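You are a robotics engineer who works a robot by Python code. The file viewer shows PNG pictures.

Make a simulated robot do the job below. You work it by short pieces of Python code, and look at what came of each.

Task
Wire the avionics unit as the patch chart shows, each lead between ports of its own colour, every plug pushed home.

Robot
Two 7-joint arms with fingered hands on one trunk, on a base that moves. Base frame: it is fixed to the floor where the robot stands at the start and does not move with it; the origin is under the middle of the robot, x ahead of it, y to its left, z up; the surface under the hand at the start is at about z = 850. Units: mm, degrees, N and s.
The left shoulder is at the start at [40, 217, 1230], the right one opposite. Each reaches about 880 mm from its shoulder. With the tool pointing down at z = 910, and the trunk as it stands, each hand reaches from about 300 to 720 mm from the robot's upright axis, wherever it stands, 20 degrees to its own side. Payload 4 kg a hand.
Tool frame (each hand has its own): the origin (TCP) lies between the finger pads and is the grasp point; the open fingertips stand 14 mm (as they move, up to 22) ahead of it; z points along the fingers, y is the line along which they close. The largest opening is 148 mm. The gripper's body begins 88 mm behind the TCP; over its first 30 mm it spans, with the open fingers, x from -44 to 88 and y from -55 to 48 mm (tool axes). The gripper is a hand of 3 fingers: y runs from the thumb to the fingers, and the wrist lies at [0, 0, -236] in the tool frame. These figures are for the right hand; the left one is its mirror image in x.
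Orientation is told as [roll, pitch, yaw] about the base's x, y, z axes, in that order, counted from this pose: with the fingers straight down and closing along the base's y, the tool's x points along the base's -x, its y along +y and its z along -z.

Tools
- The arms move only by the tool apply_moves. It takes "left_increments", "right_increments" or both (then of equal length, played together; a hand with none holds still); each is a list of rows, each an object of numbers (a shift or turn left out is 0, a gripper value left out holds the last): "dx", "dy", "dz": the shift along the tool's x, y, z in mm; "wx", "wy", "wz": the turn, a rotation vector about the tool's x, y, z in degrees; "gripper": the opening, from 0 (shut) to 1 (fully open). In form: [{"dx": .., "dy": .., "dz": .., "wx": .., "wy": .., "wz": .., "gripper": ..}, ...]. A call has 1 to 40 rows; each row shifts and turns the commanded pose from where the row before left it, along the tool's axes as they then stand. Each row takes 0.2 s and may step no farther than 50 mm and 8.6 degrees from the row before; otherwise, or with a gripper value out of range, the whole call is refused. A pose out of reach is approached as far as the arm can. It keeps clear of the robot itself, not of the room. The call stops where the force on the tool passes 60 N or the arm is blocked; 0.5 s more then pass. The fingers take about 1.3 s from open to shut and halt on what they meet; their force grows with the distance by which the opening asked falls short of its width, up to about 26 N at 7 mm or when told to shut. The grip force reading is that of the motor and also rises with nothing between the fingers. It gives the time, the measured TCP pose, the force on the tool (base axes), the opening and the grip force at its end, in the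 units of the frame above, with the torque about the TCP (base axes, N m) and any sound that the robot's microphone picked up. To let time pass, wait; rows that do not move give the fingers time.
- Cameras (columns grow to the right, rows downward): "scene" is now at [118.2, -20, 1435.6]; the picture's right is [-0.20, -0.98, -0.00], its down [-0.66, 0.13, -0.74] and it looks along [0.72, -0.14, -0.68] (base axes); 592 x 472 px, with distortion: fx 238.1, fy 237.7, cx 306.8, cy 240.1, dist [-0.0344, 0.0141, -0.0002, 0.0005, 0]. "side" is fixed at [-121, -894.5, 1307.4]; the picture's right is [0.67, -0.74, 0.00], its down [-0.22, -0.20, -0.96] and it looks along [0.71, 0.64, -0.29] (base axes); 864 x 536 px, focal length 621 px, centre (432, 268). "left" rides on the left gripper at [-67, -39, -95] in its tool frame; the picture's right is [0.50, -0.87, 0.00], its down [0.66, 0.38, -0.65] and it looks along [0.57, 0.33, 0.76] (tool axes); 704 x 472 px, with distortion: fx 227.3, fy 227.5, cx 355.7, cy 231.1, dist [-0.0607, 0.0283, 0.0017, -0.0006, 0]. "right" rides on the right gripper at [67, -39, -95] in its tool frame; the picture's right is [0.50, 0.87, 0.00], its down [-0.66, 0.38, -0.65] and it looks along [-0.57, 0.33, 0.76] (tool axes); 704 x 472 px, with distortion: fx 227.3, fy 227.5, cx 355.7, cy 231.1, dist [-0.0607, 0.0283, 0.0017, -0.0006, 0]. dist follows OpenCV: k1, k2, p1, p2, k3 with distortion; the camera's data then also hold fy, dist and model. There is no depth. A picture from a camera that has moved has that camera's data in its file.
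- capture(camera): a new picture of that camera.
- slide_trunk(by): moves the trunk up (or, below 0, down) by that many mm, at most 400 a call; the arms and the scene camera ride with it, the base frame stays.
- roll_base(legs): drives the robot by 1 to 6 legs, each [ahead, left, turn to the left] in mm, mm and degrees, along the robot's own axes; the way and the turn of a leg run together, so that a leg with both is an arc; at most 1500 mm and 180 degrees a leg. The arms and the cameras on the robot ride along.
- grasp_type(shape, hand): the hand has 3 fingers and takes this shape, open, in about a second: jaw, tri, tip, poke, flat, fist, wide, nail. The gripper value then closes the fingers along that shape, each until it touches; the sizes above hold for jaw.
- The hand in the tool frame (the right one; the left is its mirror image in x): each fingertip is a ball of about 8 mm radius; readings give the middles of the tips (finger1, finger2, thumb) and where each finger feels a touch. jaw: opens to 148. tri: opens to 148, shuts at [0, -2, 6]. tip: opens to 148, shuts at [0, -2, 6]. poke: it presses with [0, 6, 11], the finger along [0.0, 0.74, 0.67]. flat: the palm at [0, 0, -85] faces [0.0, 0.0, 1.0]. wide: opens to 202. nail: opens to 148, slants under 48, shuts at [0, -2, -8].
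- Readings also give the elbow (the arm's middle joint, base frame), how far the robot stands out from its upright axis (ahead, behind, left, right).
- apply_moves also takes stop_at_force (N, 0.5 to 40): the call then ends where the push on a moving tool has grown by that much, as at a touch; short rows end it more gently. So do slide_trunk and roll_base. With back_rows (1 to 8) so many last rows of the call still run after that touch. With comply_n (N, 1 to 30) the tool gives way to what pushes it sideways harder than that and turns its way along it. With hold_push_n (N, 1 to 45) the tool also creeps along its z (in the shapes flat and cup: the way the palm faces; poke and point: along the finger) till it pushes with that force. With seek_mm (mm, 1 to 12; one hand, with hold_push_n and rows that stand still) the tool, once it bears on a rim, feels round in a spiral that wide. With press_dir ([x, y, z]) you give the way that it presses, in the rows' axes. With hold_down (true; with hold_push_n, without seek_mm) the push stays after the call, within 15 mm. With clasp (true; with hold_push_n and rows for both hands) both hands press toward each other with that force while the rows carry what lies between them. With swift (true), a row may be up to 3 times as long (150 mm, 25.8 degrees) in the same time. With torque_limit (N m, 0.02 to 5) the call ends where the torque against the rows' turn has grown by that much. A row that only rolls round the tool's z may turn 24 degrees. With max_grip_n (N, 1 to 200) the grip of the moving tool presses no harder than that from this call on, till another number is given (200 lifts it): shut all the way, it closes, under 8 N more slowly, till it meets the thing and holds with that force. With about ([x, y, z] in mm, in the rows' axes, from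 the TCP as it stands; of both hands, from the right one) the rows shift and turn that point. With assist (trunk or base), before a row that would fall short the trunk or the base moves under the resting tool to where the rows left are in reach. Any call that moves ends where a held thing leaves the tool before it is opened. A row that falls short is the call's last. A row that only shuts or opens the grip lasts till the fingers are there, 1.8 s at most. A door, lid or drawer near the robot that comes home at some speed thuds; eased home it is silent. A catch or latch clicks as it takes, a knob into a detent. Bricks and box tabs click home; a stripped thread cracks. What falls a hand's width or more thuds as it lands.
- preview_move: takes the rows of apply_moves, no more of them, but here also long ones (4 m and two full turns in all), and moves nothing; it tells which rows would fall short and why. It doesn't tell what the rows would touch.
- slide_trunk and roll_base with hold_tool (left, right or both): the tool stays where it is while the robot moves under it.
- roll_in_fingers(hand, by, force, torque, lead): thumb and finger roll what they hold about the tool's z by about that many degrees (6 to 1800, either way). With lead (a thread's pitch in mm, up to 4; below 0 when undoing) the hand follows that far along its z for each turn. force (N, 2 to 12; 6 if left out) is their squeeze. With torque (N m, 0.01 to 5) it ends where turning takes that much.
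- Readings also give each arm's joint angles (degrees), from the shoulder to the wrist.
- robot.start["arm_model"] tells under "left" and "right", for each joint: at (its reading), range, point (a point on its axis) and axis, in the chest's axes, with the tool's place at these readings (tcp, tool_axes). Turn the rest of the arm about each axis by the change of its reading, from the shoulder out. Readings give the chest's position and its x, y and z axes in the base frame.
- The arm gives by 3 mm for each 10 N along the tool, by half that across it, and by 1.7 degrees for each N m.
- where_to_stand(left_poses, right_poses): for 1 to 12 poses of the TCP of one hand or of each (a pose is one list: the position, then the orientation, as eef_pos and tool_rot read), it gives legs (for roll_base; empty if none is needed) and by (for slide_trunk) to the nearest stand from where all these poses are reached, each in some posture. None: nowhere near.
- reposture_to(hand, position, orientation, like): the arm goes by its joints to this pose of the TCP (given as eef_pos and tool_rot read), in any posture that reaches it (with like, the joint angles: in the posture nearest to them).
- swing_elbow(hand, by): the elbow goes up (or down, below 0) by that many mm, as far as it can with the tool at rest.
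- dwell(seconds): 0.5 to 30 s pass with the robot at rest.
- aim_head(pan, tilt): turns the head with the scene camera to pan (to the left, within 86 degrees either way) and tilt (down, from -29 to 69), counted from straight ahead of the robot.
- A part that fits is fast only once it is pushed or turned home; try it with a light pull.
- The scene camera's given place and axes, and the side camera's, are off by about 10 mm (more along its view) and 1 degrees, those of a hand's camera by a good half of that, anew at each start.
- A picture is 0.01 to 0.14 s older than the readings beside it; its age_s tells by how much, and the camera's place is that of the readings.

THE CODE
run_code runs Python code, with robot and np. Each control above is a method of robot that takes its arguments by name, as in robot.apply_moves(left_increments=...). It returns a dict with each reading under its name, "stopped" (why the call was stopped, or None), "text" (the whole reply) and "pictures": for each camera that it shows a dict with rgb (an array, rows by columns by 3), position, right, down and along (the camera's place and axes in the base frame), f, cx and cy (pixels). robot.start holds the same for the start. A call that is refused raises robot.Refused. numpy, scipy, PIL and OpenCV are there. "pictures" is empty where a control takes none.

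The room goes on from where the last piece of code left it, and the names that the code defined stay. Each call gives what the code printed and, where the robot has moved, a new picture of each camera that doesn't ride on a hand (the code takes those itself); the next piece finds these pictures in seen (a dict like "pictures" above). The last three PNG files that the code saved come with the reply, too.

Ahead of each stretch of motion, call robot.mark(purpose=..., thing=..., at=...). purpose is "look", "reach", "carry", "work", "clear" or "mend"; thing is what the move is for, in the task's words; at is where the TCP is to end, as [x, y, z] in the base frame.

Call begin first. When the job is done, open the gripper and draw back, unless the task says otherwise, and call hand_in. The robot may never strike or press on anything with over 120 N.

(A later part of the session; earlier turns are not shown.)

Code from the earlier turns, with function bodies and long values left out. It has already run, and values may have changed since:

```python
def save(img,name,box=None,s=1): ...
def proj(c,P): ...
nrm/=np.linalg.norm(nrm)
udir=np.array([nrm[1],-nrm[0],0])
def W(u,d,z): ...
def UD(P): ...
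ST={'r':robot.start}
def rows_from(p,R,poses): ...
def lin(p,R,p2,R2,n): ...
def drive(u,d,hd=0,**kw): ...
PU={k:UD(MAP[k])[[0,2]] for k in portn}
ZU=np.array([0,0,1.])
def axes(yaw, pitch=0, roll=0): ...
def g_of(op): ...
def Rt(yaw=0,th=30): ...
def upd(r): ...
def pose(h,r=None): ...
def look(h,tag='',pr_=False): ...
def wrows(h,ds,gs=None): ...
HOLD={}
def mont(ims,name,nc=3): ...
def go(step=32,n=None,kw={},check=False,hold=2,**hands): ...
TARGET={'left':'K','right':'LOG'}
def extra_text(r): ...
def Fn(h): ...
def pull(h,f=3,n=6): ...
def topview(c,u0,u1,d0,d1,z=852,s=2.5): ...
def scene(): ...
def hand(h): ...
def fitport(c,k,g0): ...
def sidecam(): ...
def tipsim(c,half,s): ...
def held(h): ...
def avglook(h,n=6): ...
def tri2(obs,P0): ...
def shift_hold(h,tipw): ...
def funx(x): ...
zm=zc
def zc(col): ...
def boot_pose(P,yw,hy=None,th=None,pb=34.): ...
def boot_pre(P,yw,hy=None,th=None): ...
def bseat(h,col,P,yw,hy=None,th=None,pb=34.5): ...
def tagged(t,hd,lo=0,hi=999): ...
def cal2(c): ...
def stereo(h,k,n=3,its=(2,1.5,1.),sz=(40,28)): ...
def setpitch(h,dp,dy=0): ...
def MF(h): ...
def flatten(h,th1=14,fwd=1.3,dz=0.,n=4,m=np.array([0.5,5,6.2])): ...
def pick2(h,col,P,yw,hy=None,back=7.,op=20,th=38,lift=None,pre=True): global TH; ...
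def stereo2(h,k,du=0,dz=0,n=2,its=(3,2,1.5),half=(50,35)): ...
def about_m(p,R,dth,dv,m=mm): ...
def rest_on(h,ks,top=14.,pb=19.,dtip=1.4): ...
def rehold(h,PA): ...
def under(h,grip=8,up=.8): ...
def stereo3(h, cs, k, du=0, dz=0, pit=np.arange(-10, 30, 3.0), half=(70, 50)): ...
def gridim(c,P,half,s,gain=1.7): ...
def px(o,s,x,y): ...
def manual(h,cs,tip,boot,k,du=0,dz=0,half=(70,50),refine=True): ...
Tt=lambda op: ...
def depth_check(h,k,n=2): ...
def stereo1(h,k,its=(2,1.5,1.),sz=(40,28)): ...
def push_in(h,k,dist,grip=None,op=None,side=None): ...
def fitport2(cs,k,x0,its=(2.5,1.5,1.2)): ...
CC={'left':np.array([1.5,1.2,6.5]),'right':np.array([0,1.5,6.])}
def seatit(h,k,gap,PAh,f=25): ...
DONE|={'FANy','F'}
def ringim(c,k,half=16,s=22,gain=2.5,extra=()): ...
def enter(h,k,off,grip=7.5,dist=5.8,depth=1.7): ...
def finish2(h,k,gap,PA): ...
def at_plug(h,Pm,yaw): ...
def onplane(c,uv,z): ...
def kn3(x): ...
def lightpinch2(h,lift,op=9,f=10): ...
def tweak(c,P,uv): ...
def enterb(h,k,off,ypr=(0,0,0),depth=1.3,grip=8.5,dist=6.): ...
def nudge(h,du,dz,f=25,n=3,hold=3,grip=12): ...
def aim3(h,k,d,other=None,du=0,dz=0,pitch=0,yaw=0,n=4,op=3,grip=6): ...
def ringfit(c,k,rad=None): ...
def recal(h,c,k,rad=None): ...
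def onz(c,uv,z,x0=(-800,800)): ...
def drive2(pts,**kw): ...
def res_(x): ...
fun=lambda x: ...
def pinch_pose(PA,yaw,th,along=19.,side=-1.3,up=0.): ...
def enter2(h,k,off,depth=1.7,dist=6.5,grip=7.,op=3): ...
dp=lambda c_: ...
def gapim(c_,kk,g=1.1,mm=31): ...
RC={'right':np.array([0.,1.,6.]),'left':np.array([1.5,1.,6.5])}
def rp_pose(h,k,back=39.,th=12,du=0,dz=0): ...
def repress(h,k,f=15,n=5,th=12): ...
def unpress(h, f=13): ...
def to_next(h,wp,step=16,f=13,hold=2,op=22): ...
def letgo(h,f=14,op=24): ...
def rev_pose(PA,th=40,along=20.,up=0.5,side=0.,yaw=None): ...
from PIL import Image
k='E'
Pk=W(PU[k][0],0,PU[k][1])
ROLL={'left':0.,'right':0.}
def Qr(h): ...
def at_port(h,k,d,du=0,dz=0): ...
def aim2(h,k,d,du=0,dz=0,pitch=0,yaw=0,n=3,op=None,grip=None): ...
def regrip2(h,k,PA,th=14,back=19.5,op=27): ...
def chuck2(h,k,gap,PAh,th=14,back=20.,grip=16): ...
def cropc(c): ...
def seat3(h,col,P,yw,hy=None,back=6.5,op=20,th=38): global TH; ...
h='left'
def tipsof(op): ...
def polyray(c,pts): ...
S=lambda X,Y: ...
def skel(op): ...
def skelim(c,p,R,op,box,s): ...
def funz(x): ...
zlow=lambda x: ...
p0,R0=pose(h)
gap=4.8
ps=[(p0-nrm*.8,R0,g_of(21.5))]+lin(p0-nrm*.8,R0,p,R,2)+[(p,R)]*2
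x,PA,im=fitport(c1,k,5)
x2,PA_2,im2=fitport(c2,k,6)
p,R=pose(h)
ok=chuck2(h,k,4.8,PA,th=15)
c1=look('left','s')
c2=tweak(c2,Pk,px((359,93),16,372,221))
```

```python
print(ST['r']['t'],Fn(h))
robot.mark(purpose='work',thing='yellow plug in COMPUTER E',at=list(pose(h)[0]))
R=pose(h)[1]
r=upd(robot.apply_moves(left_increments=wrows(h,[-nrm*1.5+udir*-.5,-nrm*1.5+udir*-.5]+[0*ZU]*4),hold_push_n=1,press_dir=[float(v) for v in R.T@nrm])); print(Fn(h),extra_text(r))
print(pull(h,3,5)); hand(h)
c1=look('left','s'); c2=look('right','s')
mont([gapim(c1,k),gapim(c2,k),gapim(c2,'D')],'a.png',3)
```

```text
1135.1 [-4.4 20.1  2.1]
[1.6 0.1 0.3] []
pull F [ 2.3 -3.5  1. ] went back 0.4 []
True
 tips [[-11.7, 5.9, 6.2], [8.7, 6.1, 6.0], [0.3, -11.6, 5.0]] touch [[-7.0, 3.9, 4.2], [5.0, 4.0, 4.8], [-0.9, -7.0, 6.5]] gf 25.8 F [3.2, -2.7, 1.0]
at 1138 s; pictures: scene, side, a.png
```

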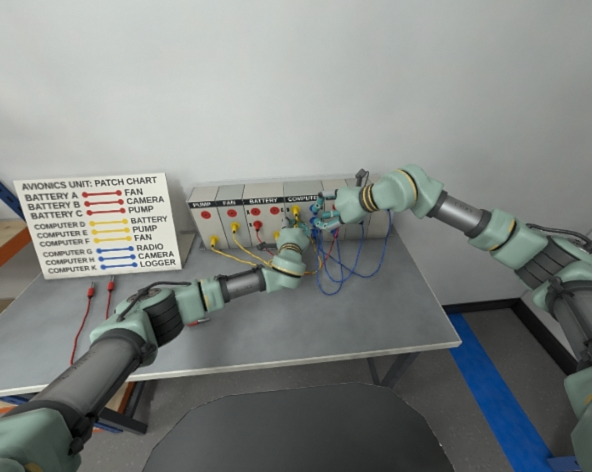

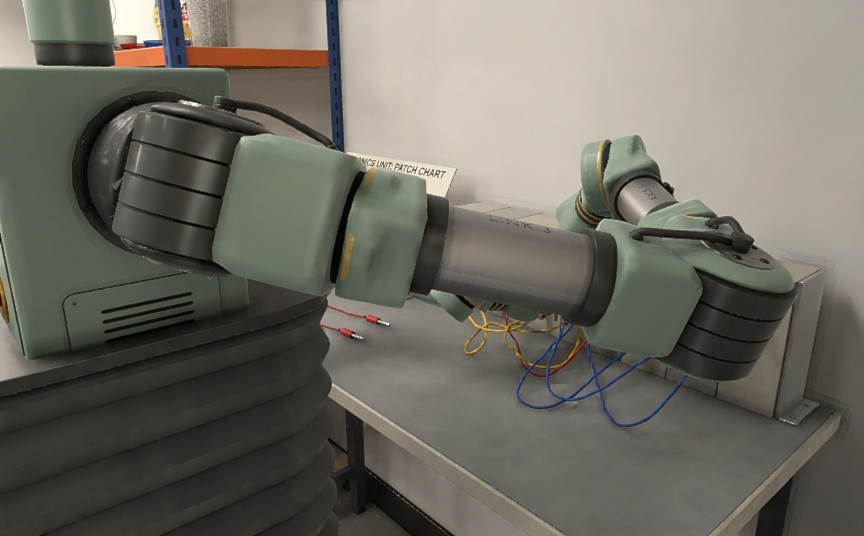

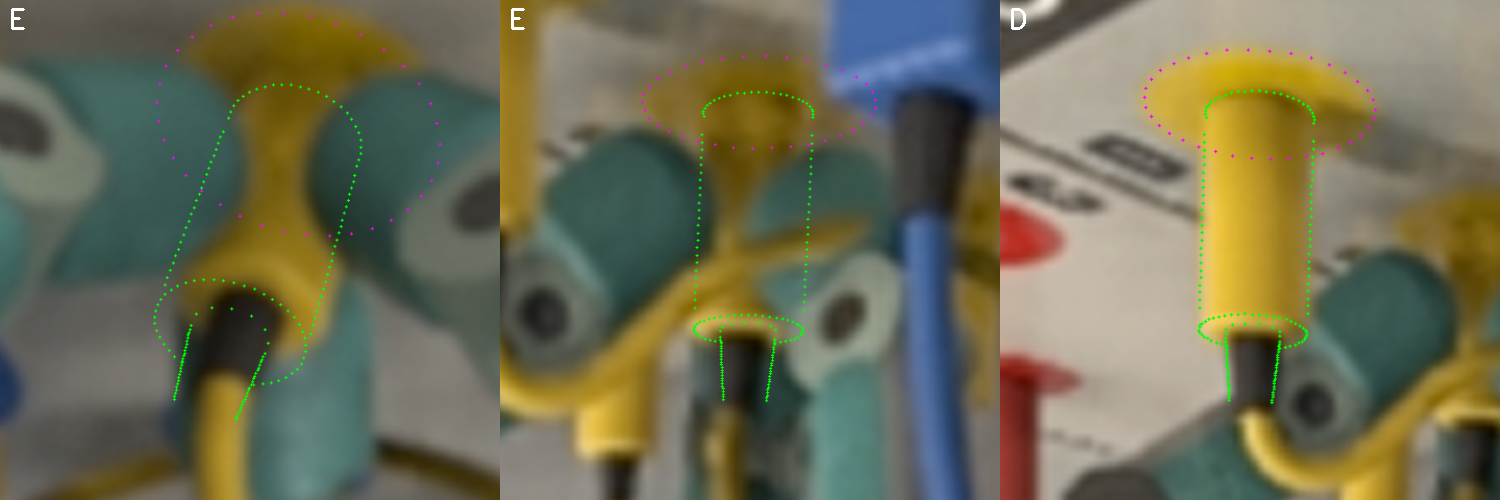

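```python
cs=scene(); sd=sidecam()
save(c1['rgb'],'l.png',s=2); save(c2['rgb'],'r.png',box=(280,60,520,300),s=5)
mont([zm(cs,W(250,90,890),60,6,gain=1.5),zm(sd,W(250,90,870),90,4,gain=1.5)],'a.png',2)
```

```text
origin 229 193 scale 6
origin 439 252 scale 4
at 1138 s; pictures: l.png, r.png, a.png
```

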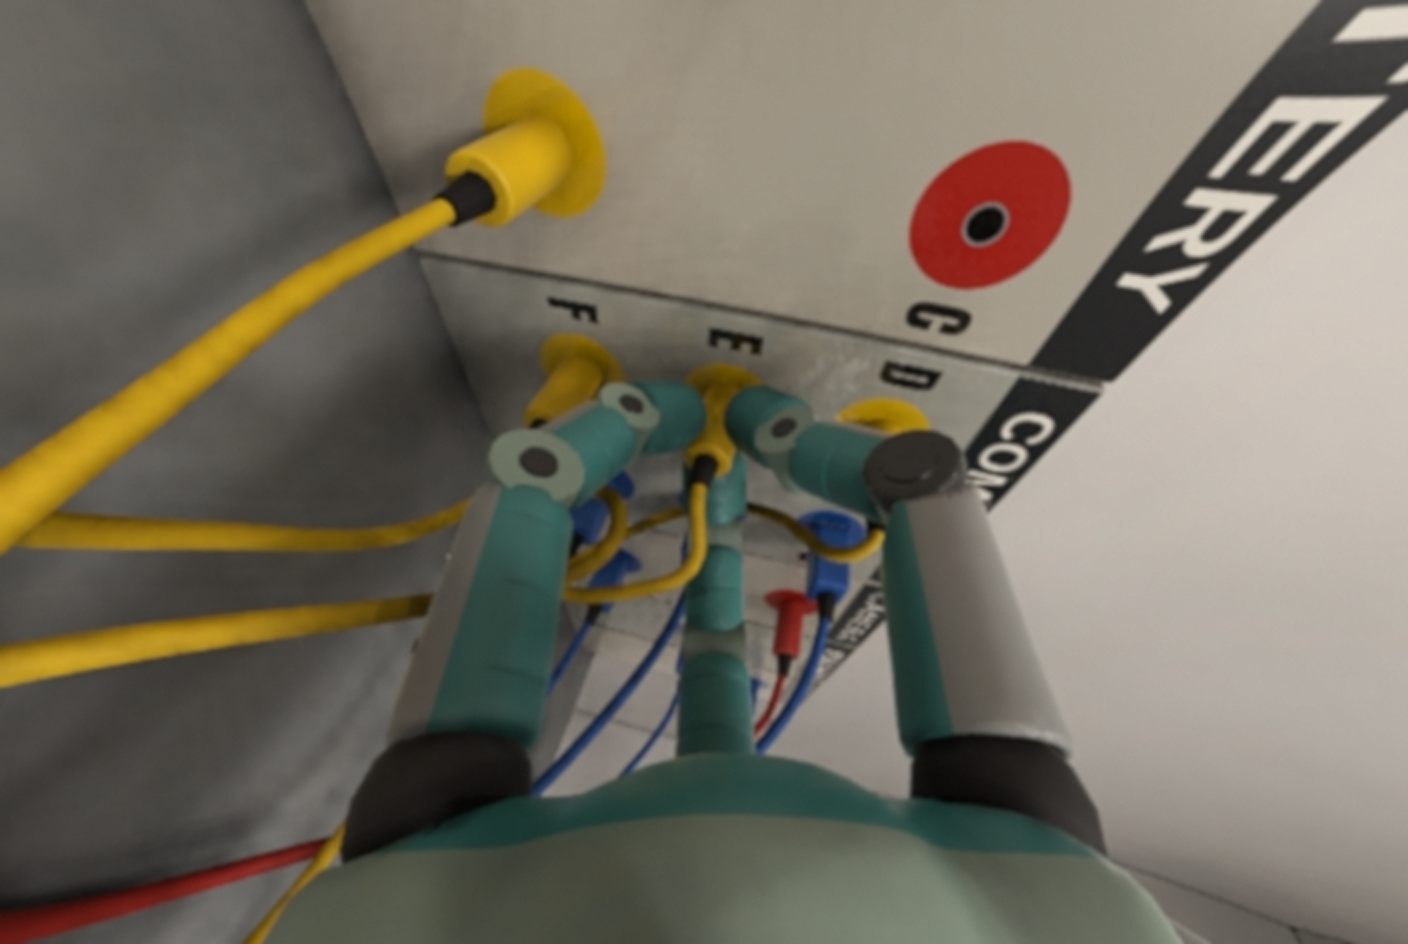

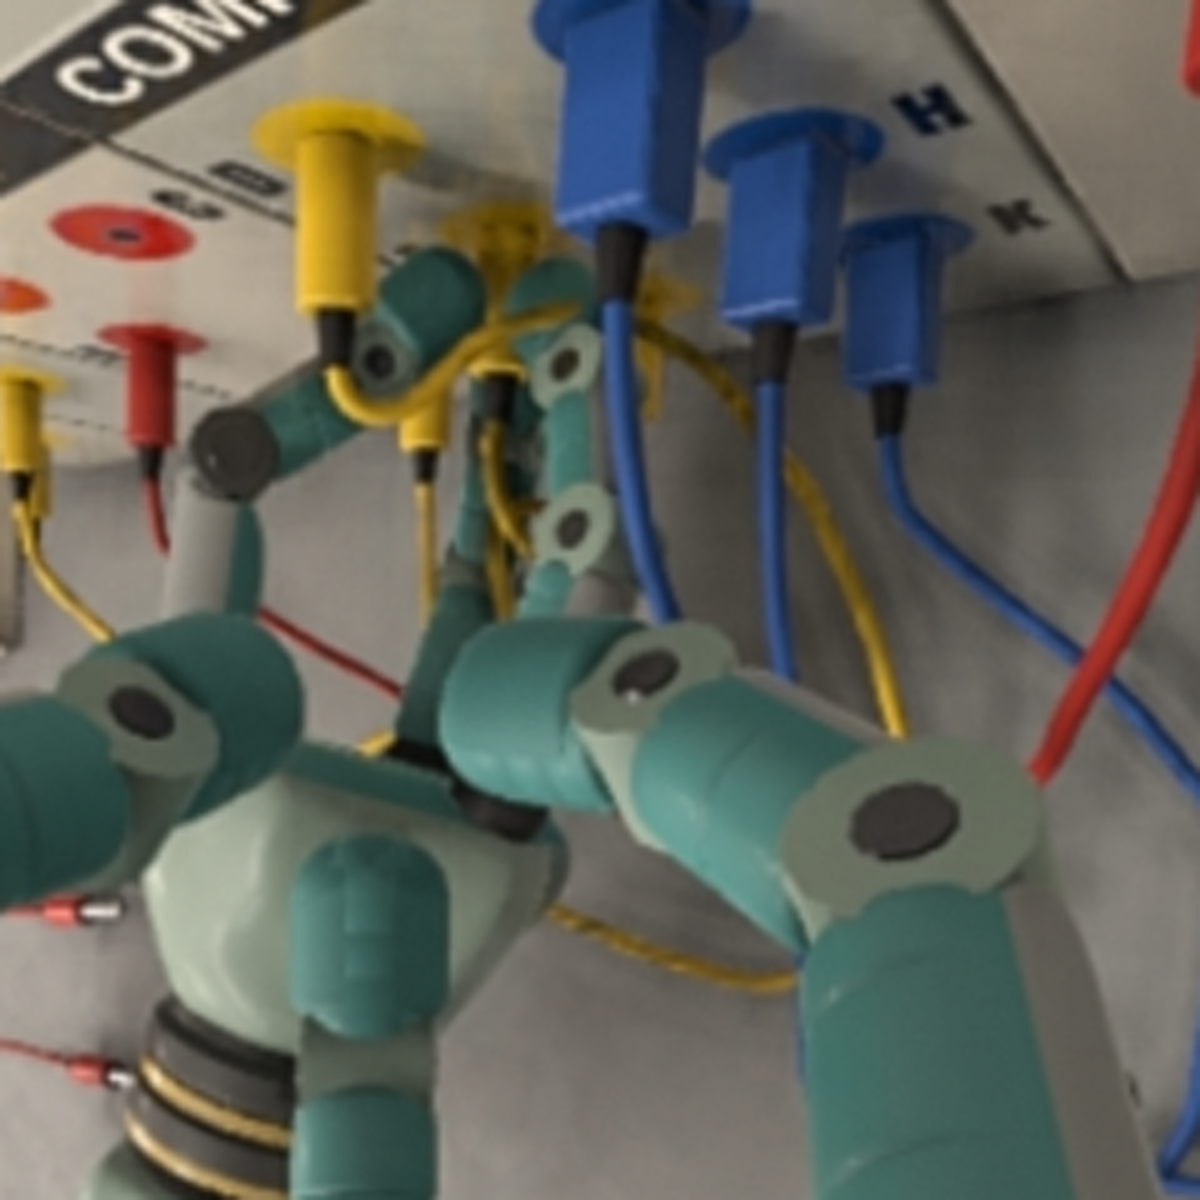

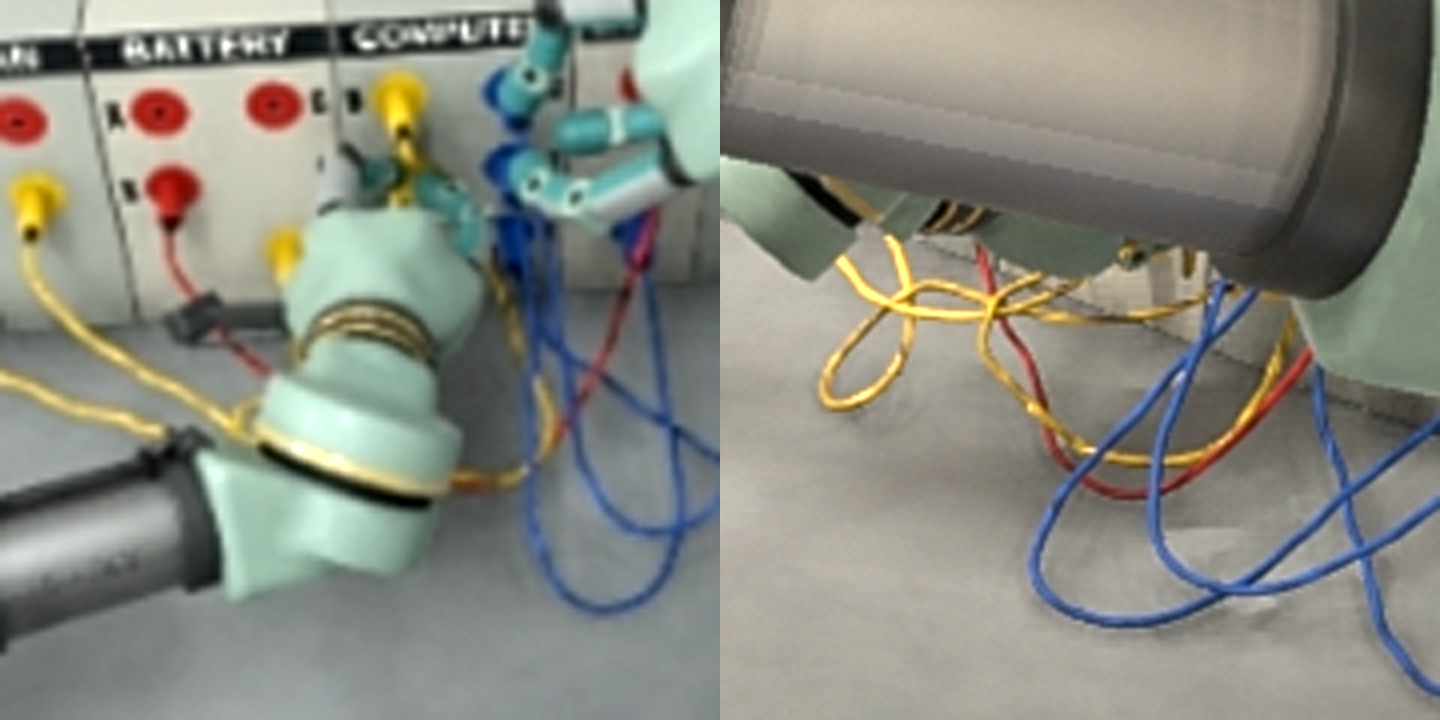

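```python
p0,R0=pose(h); upl=Qr(h)@ZU
pend=p0-nrm*95+upl*45
robot.mark(purpose='clear',thing='yellow plug in COMPUTER E',at=list(pend))
r=upd(robot.apply_moves(left_increments=wrows(h,[nrm*1.4+udir*.6,0*ZU],[None,g_of(32)]),max_grip_n=16)); print(extra_text(r))
p0,R0=pose(h); R1=axes(0,0,-22)@axes(0).T@Rt(-4,22)
r=go(24,hold=1,kw=dict(stop_at_force=5),left=dict(wp=[(p0-nrm*32+upl*12,R0),(pend,R1)])); hand(h); print(extra_text(r))
HOLD.pop(h,None); DONE.add('E'); TARGET.pop(h,None); ROLL['left']=0.
c1=look('left','rel'); c2=look('right','rel'); cs=scene()
mont([gapim(c_,kk) for c_ in (c1,c2) for kk in 'DEF'],'a.png',3); save(c1['rgb'],'l.png',s=2)
```

```text
[]
 tips [[-21.4, 12.0, 6.2], [20.8, 12.4, 5.7], [-0.4, -23.9, 5.9]] touch None gf 0.2 F [0.3, -0.7, -1.3] 
[]
at 1144 s; pictures: scene, side, a.png, l.png
```

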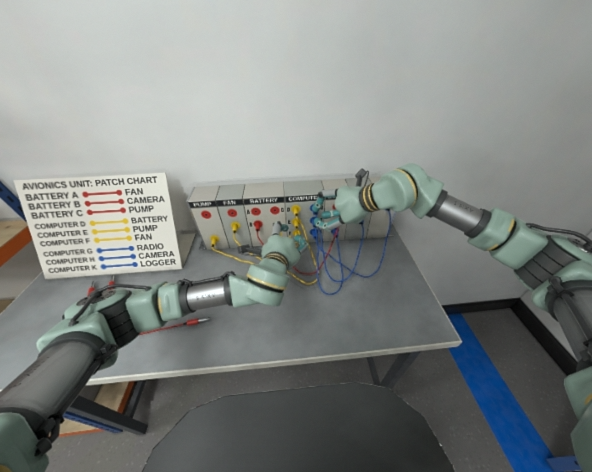

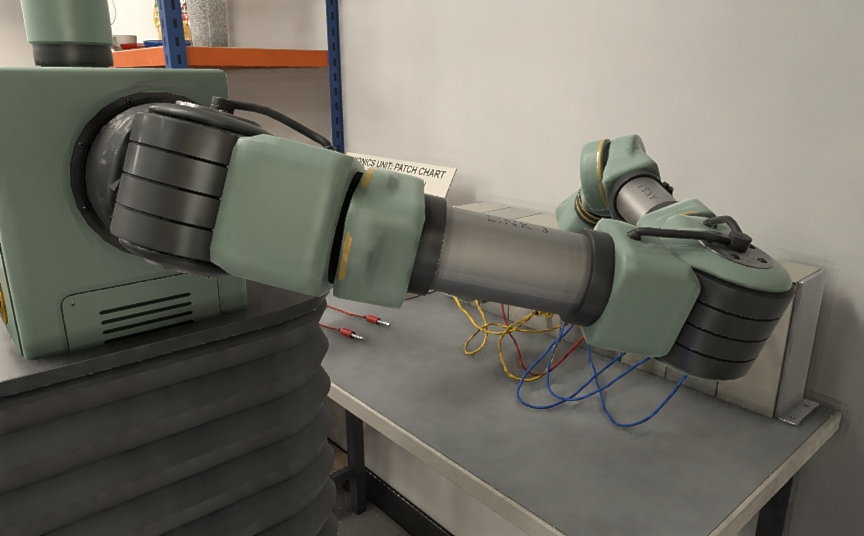

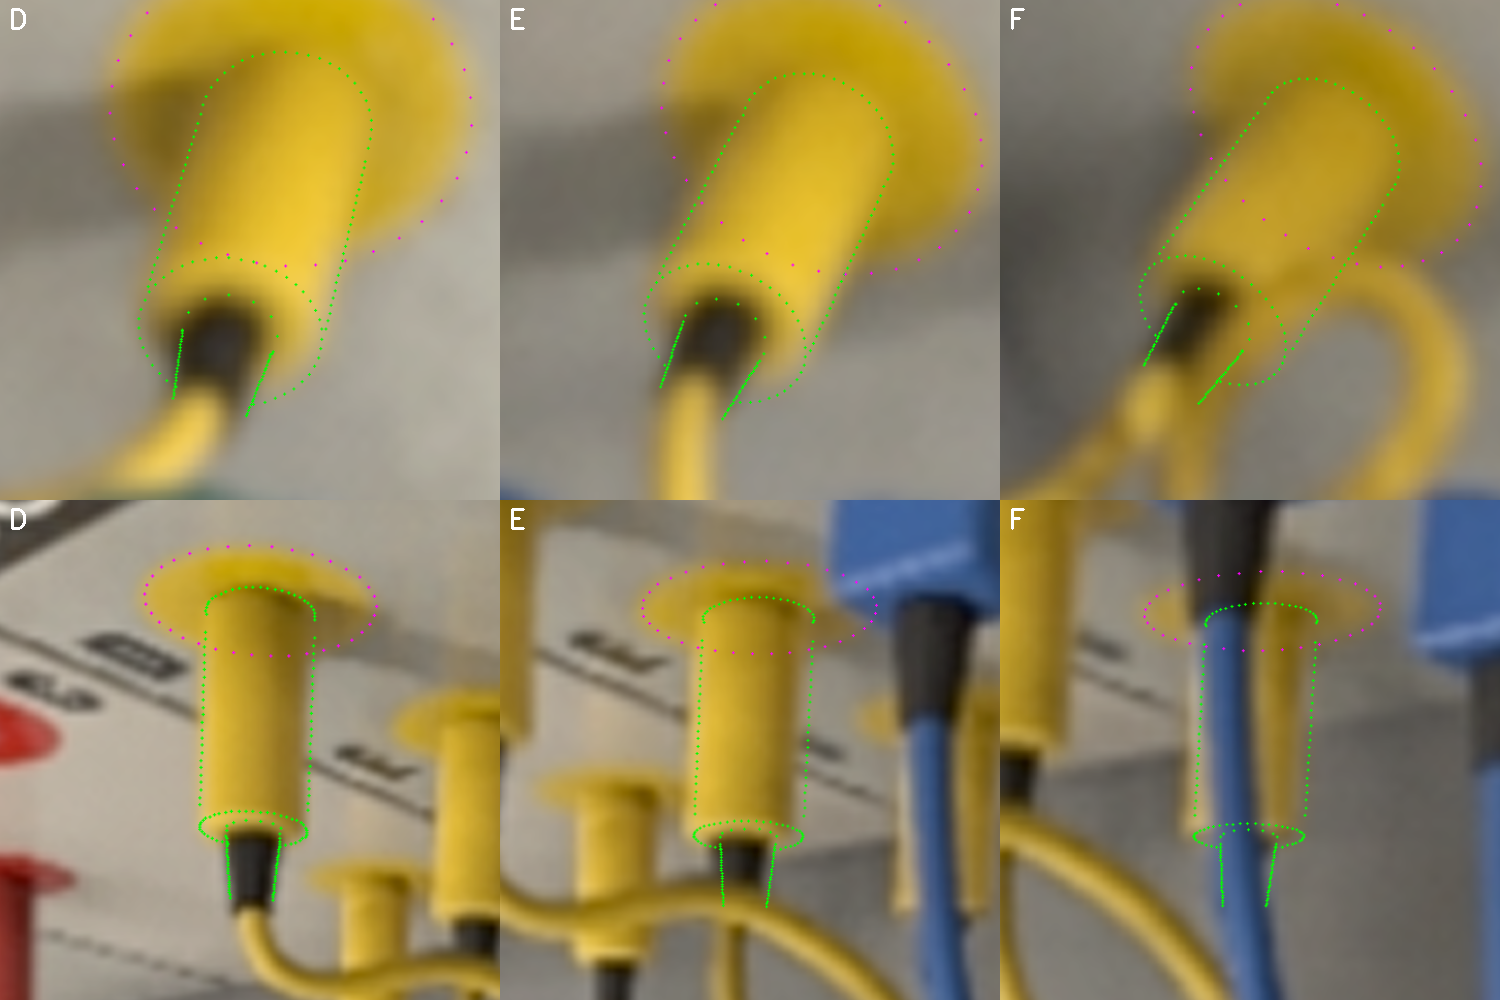

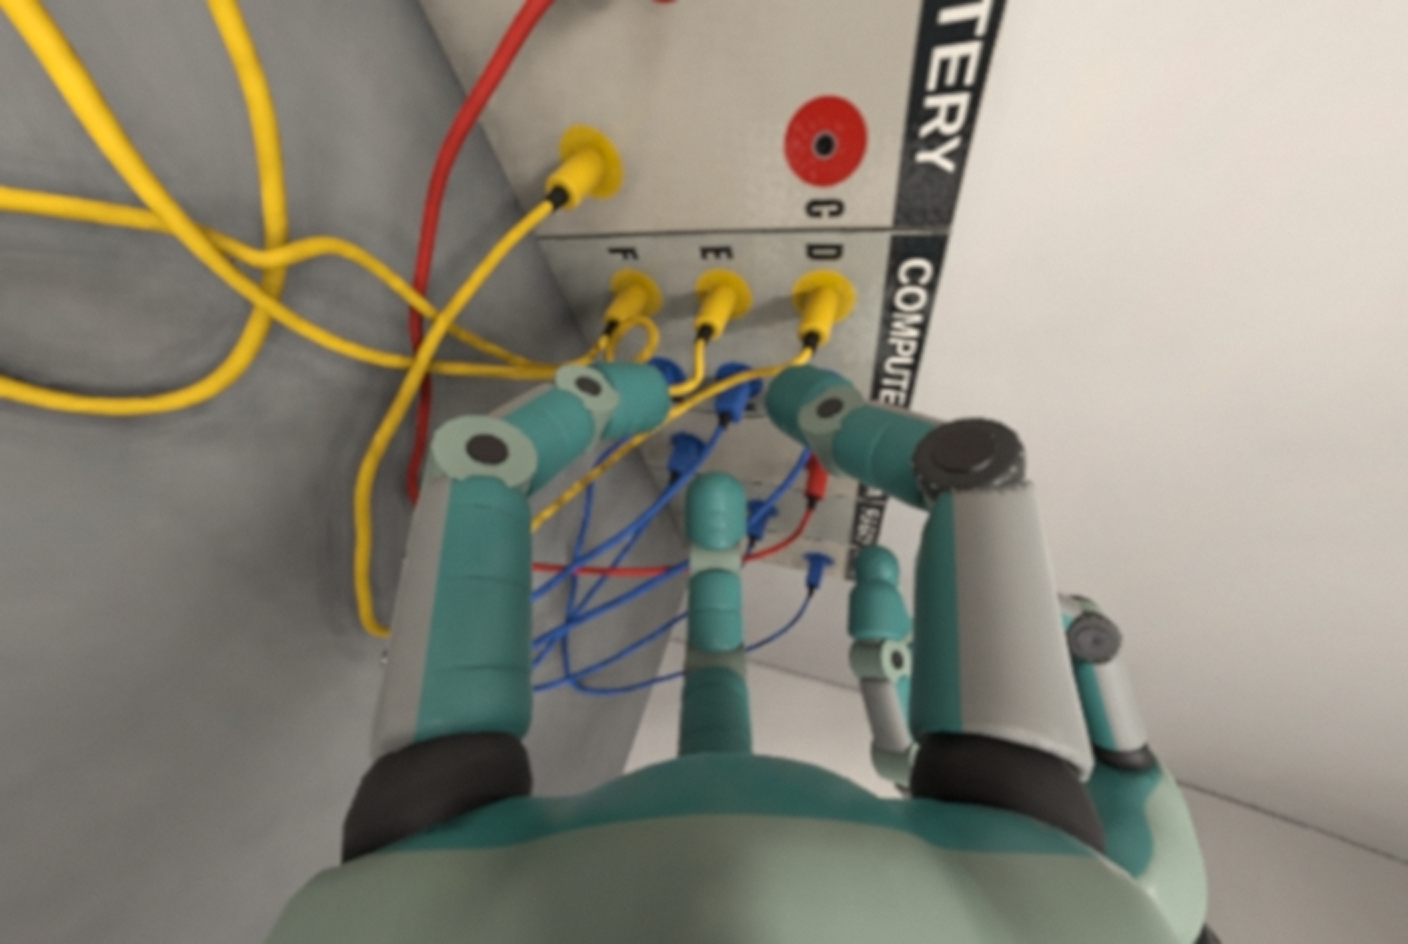

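```python
robot.mark(purpose='reach',thing='red lead for BATTERY A to FAN',at=list(pose('left')[0]-udir*136))
r=drive(100,737,0); print(extra_text(r))
c1=look('left','rel'); c2=look('right','rel'); cs=scene()
mont([gapim(c_,kk) for c_ in (c1,c2) for kk in ('PUMPy','FANy','B','BATy') if np.all(np.abs(proj(c_,W(PU[kk][0],18,PU[kk][1]))[0]-[352,236])<[310,195])],'a.png',4)
Image.fromarray(topview(cs,-450,100,60,400,s=2.5)).save('t.png'); save(c2['rgb'],'r.png',s=2)
```

```text
base [ 99.3 737.1   0. ] -0.014018445974956606
[]
at 1146 s; pictures: scene, side, a.png, t.png, r.png
```

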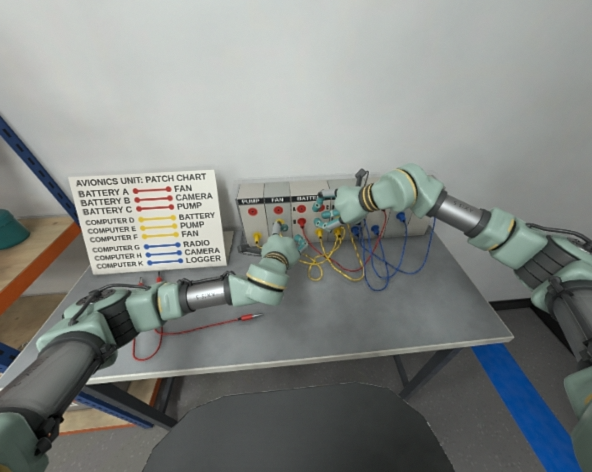

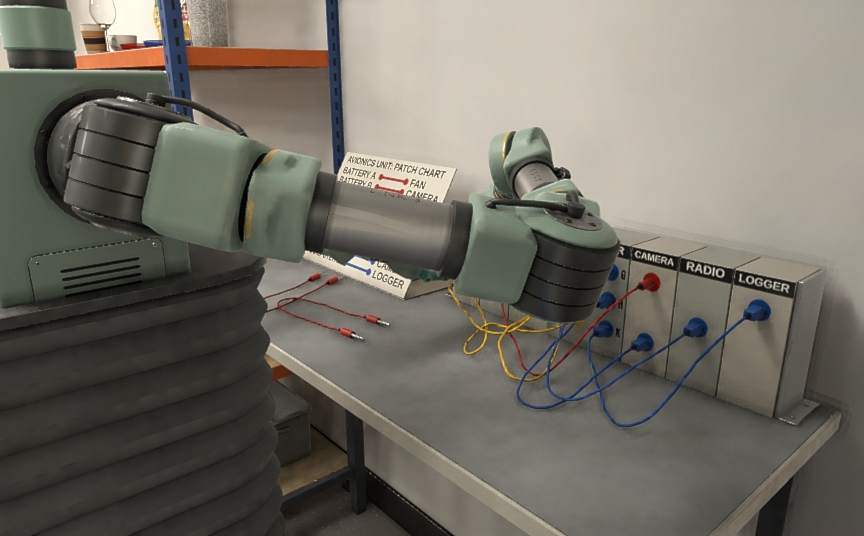

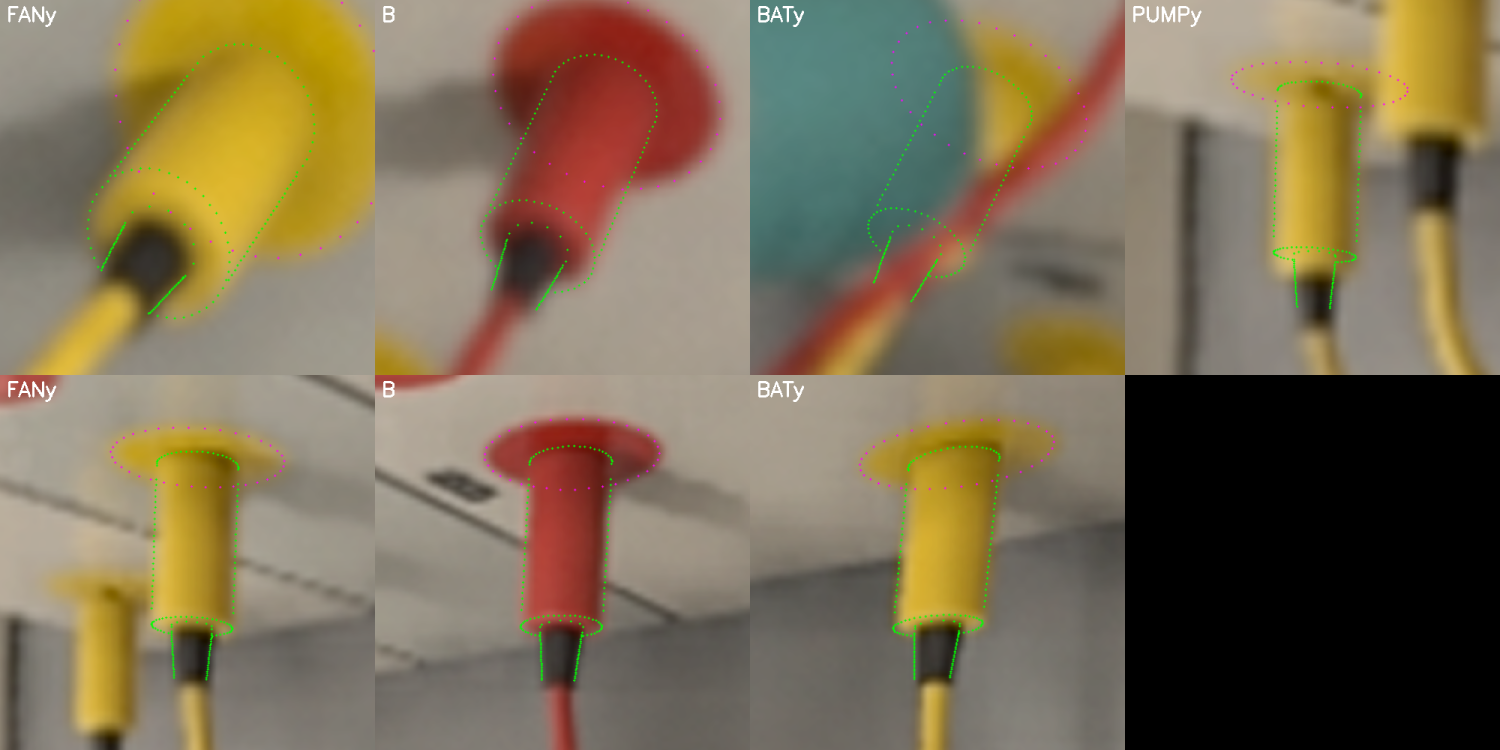

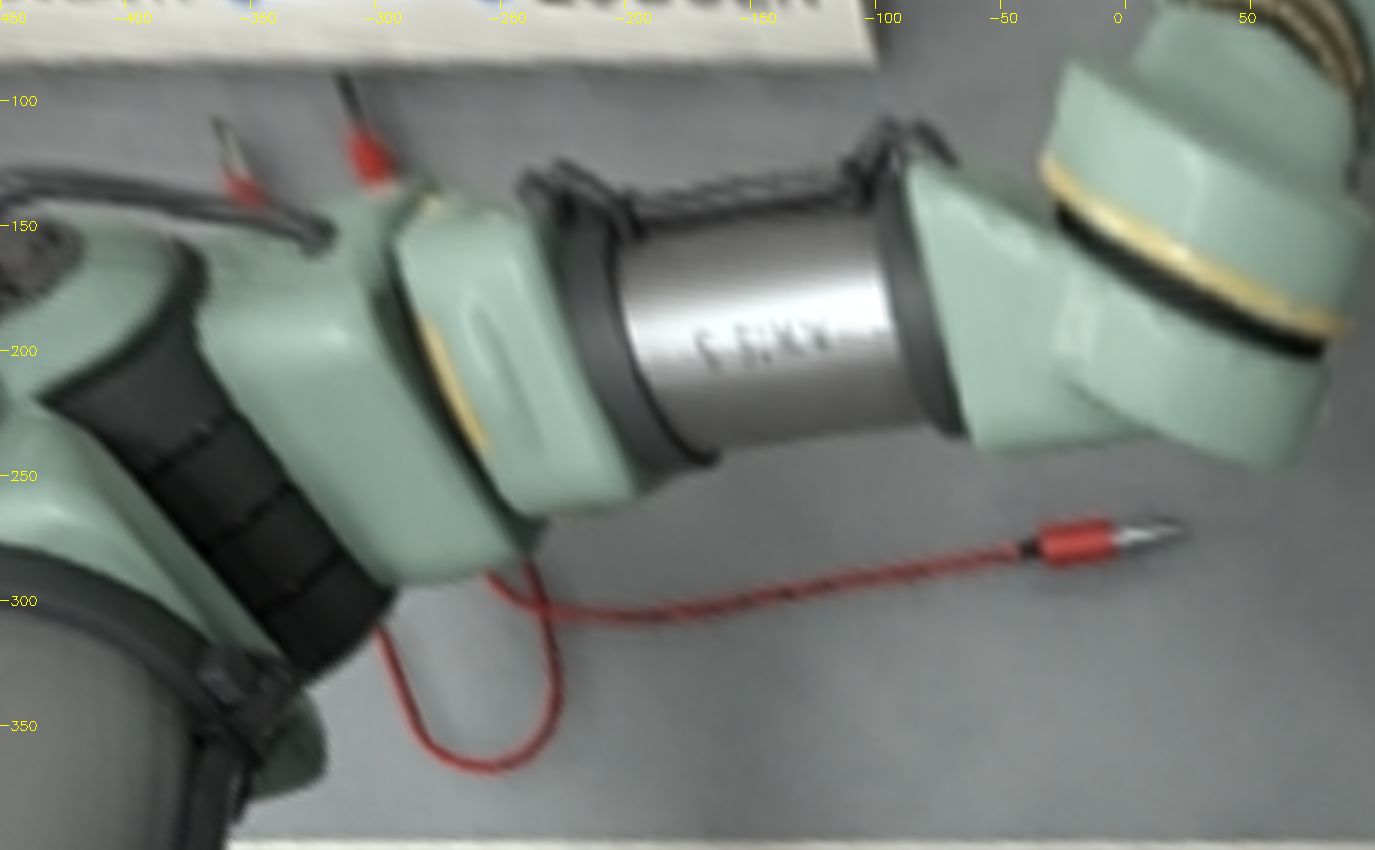

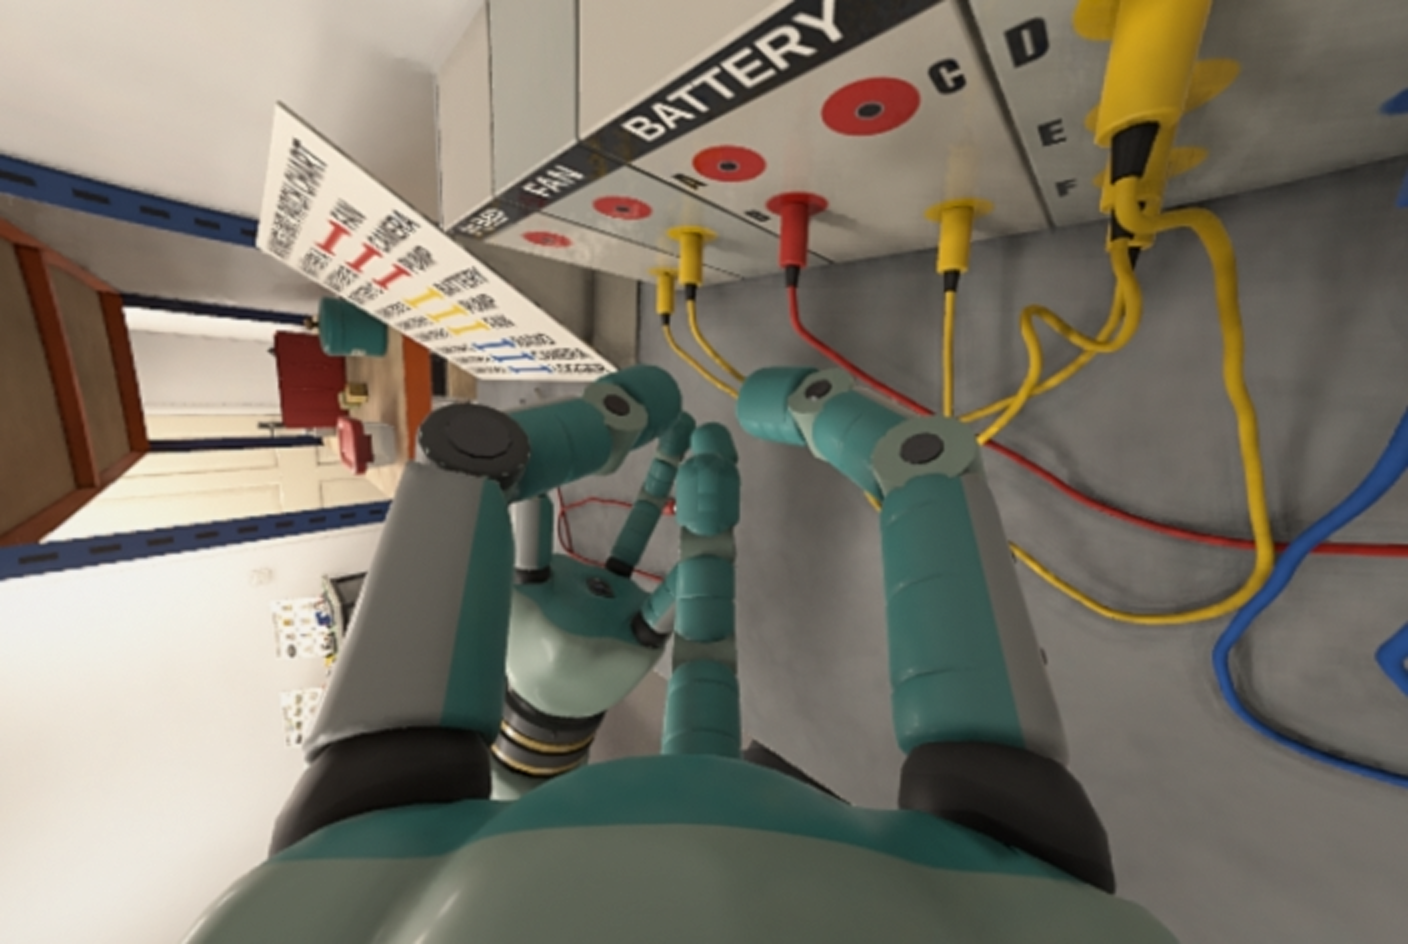

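```python
h='left'; k='FANy'
robot.mark(purpose='work',thing='yellow plug in FAN',at=list(rp_pose(h,k,36)[0]))
r=go(26,hold=1,kw=dict(max_grip_n=12),left=dict(wp=[rp_pose(h,k,75,16,du=4,dz=30),rp_pose(h,k,50,13,dz=16)],op=22)); hand(h)
r=go(20,hold=1,kw=dict(stop_at_force=5),left=dict(wp=[rp_pose(h,k,42,12)])); hand(h)
c1=look('left','s'); c2=look('right','s')
mont([gapim(c1,k,mm=45),gapim(c2,k,mm=45)],'a.png',2); print(UD(pose(h)[0]+pose(h)[1]@RC[h]))
```

```text
tips [[-17.2, 9.0, 5.5], [16.7, 10.3, 6.4], [-0.1, -18.8, 5.9]] touch None gf 0.1 F [-0.4, 0.2, 0.4] 
 tips [[-17.2, 9.0, 5.5], [16.7, 10.3, 6.4], [-0.1, -18.8, 5.9]] touch None gf 0.1 F [1.1, 0.2, 0.6] 
[ 77.7  41.2 949.3]
at 1150 s; pictures: scene, side, a.png
```

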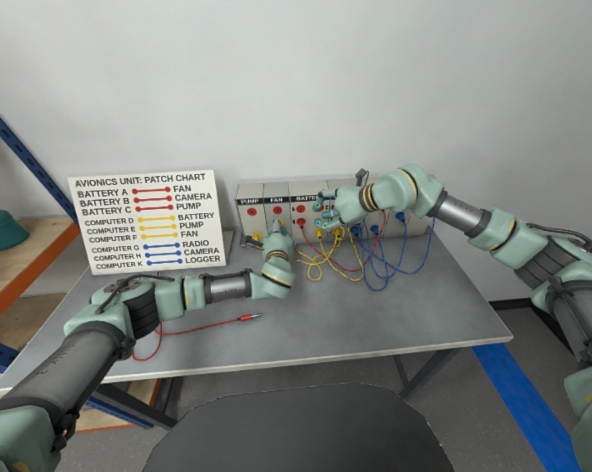

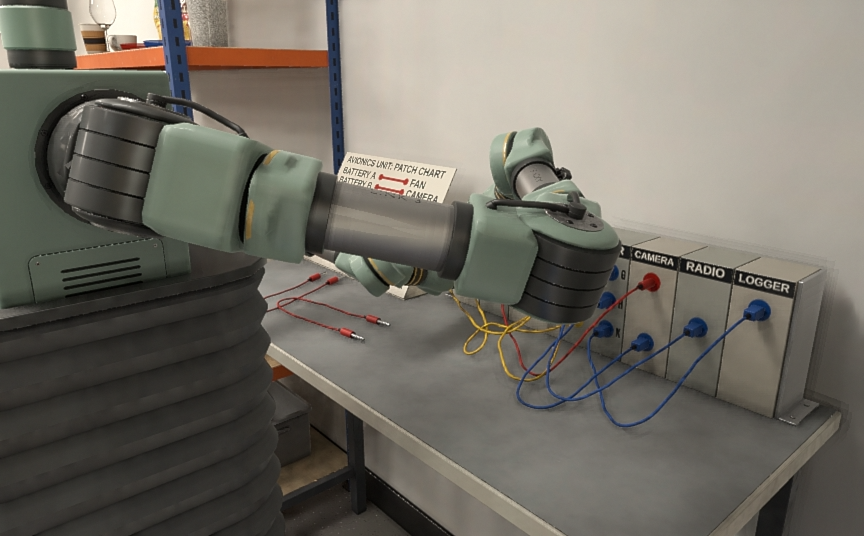

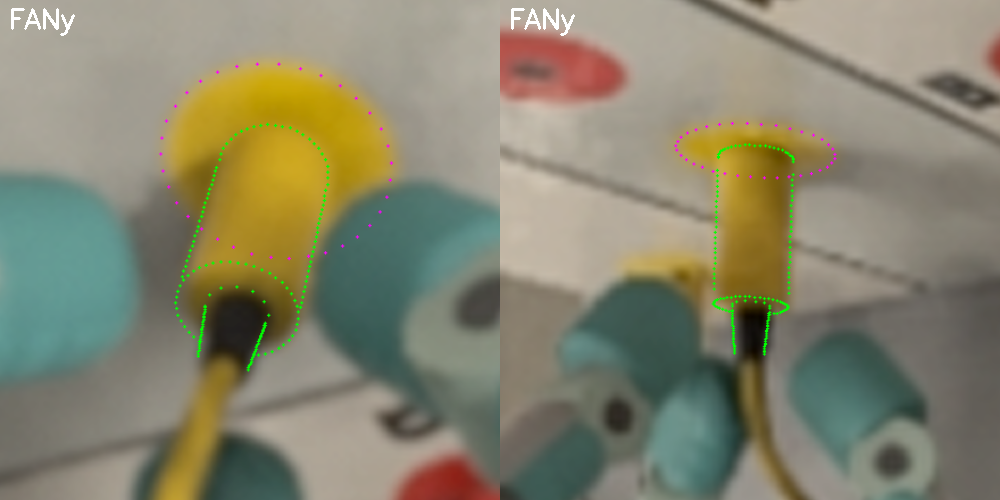

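```python
repress(h,k,f=16)
letgo(h,15,op=24)
c1=look('left','s'); c2=look('right','s')
mont([gapim(c1,k,mm=35),gapim(c2,k,mm=35)],'a.png',2); save(c1['rgb'],'l.png',s=2)
```

```text
ring F [ 0.8 -0.4 -0.4]
 tips [[-9.7, 6.2, 6.2], [10.2, 6.6, 5.7], [-0.2, -11.0, 6.6]] touch None gf 0.0 F [0.3, -0.8, -0.4] 
press F [-0.6 13.3  0.3] went 8.4 ring centre d 31.3 []
 tips [[-8.8, 6.2, 5.4], [8.8, 6.5, 4.3], [-0.2, -11.0, 6.6]] touch [[-6.2, 4.1, 8.8], [6.1, 4.2, 8.7], [0.3, -5.7, 7.5]] gf 5.7 F [-13.1, 2.2, 0.3] 
 tips [[-16.5, 10.4, 6.4], [17.9, 9.8, 5.9], [0.3, -19.9, 5.7]] touch None gf 0.0 F [0.9, 0.4, -0.2]
at 1155 s; pictures: scene, side, a.png, l.png
```

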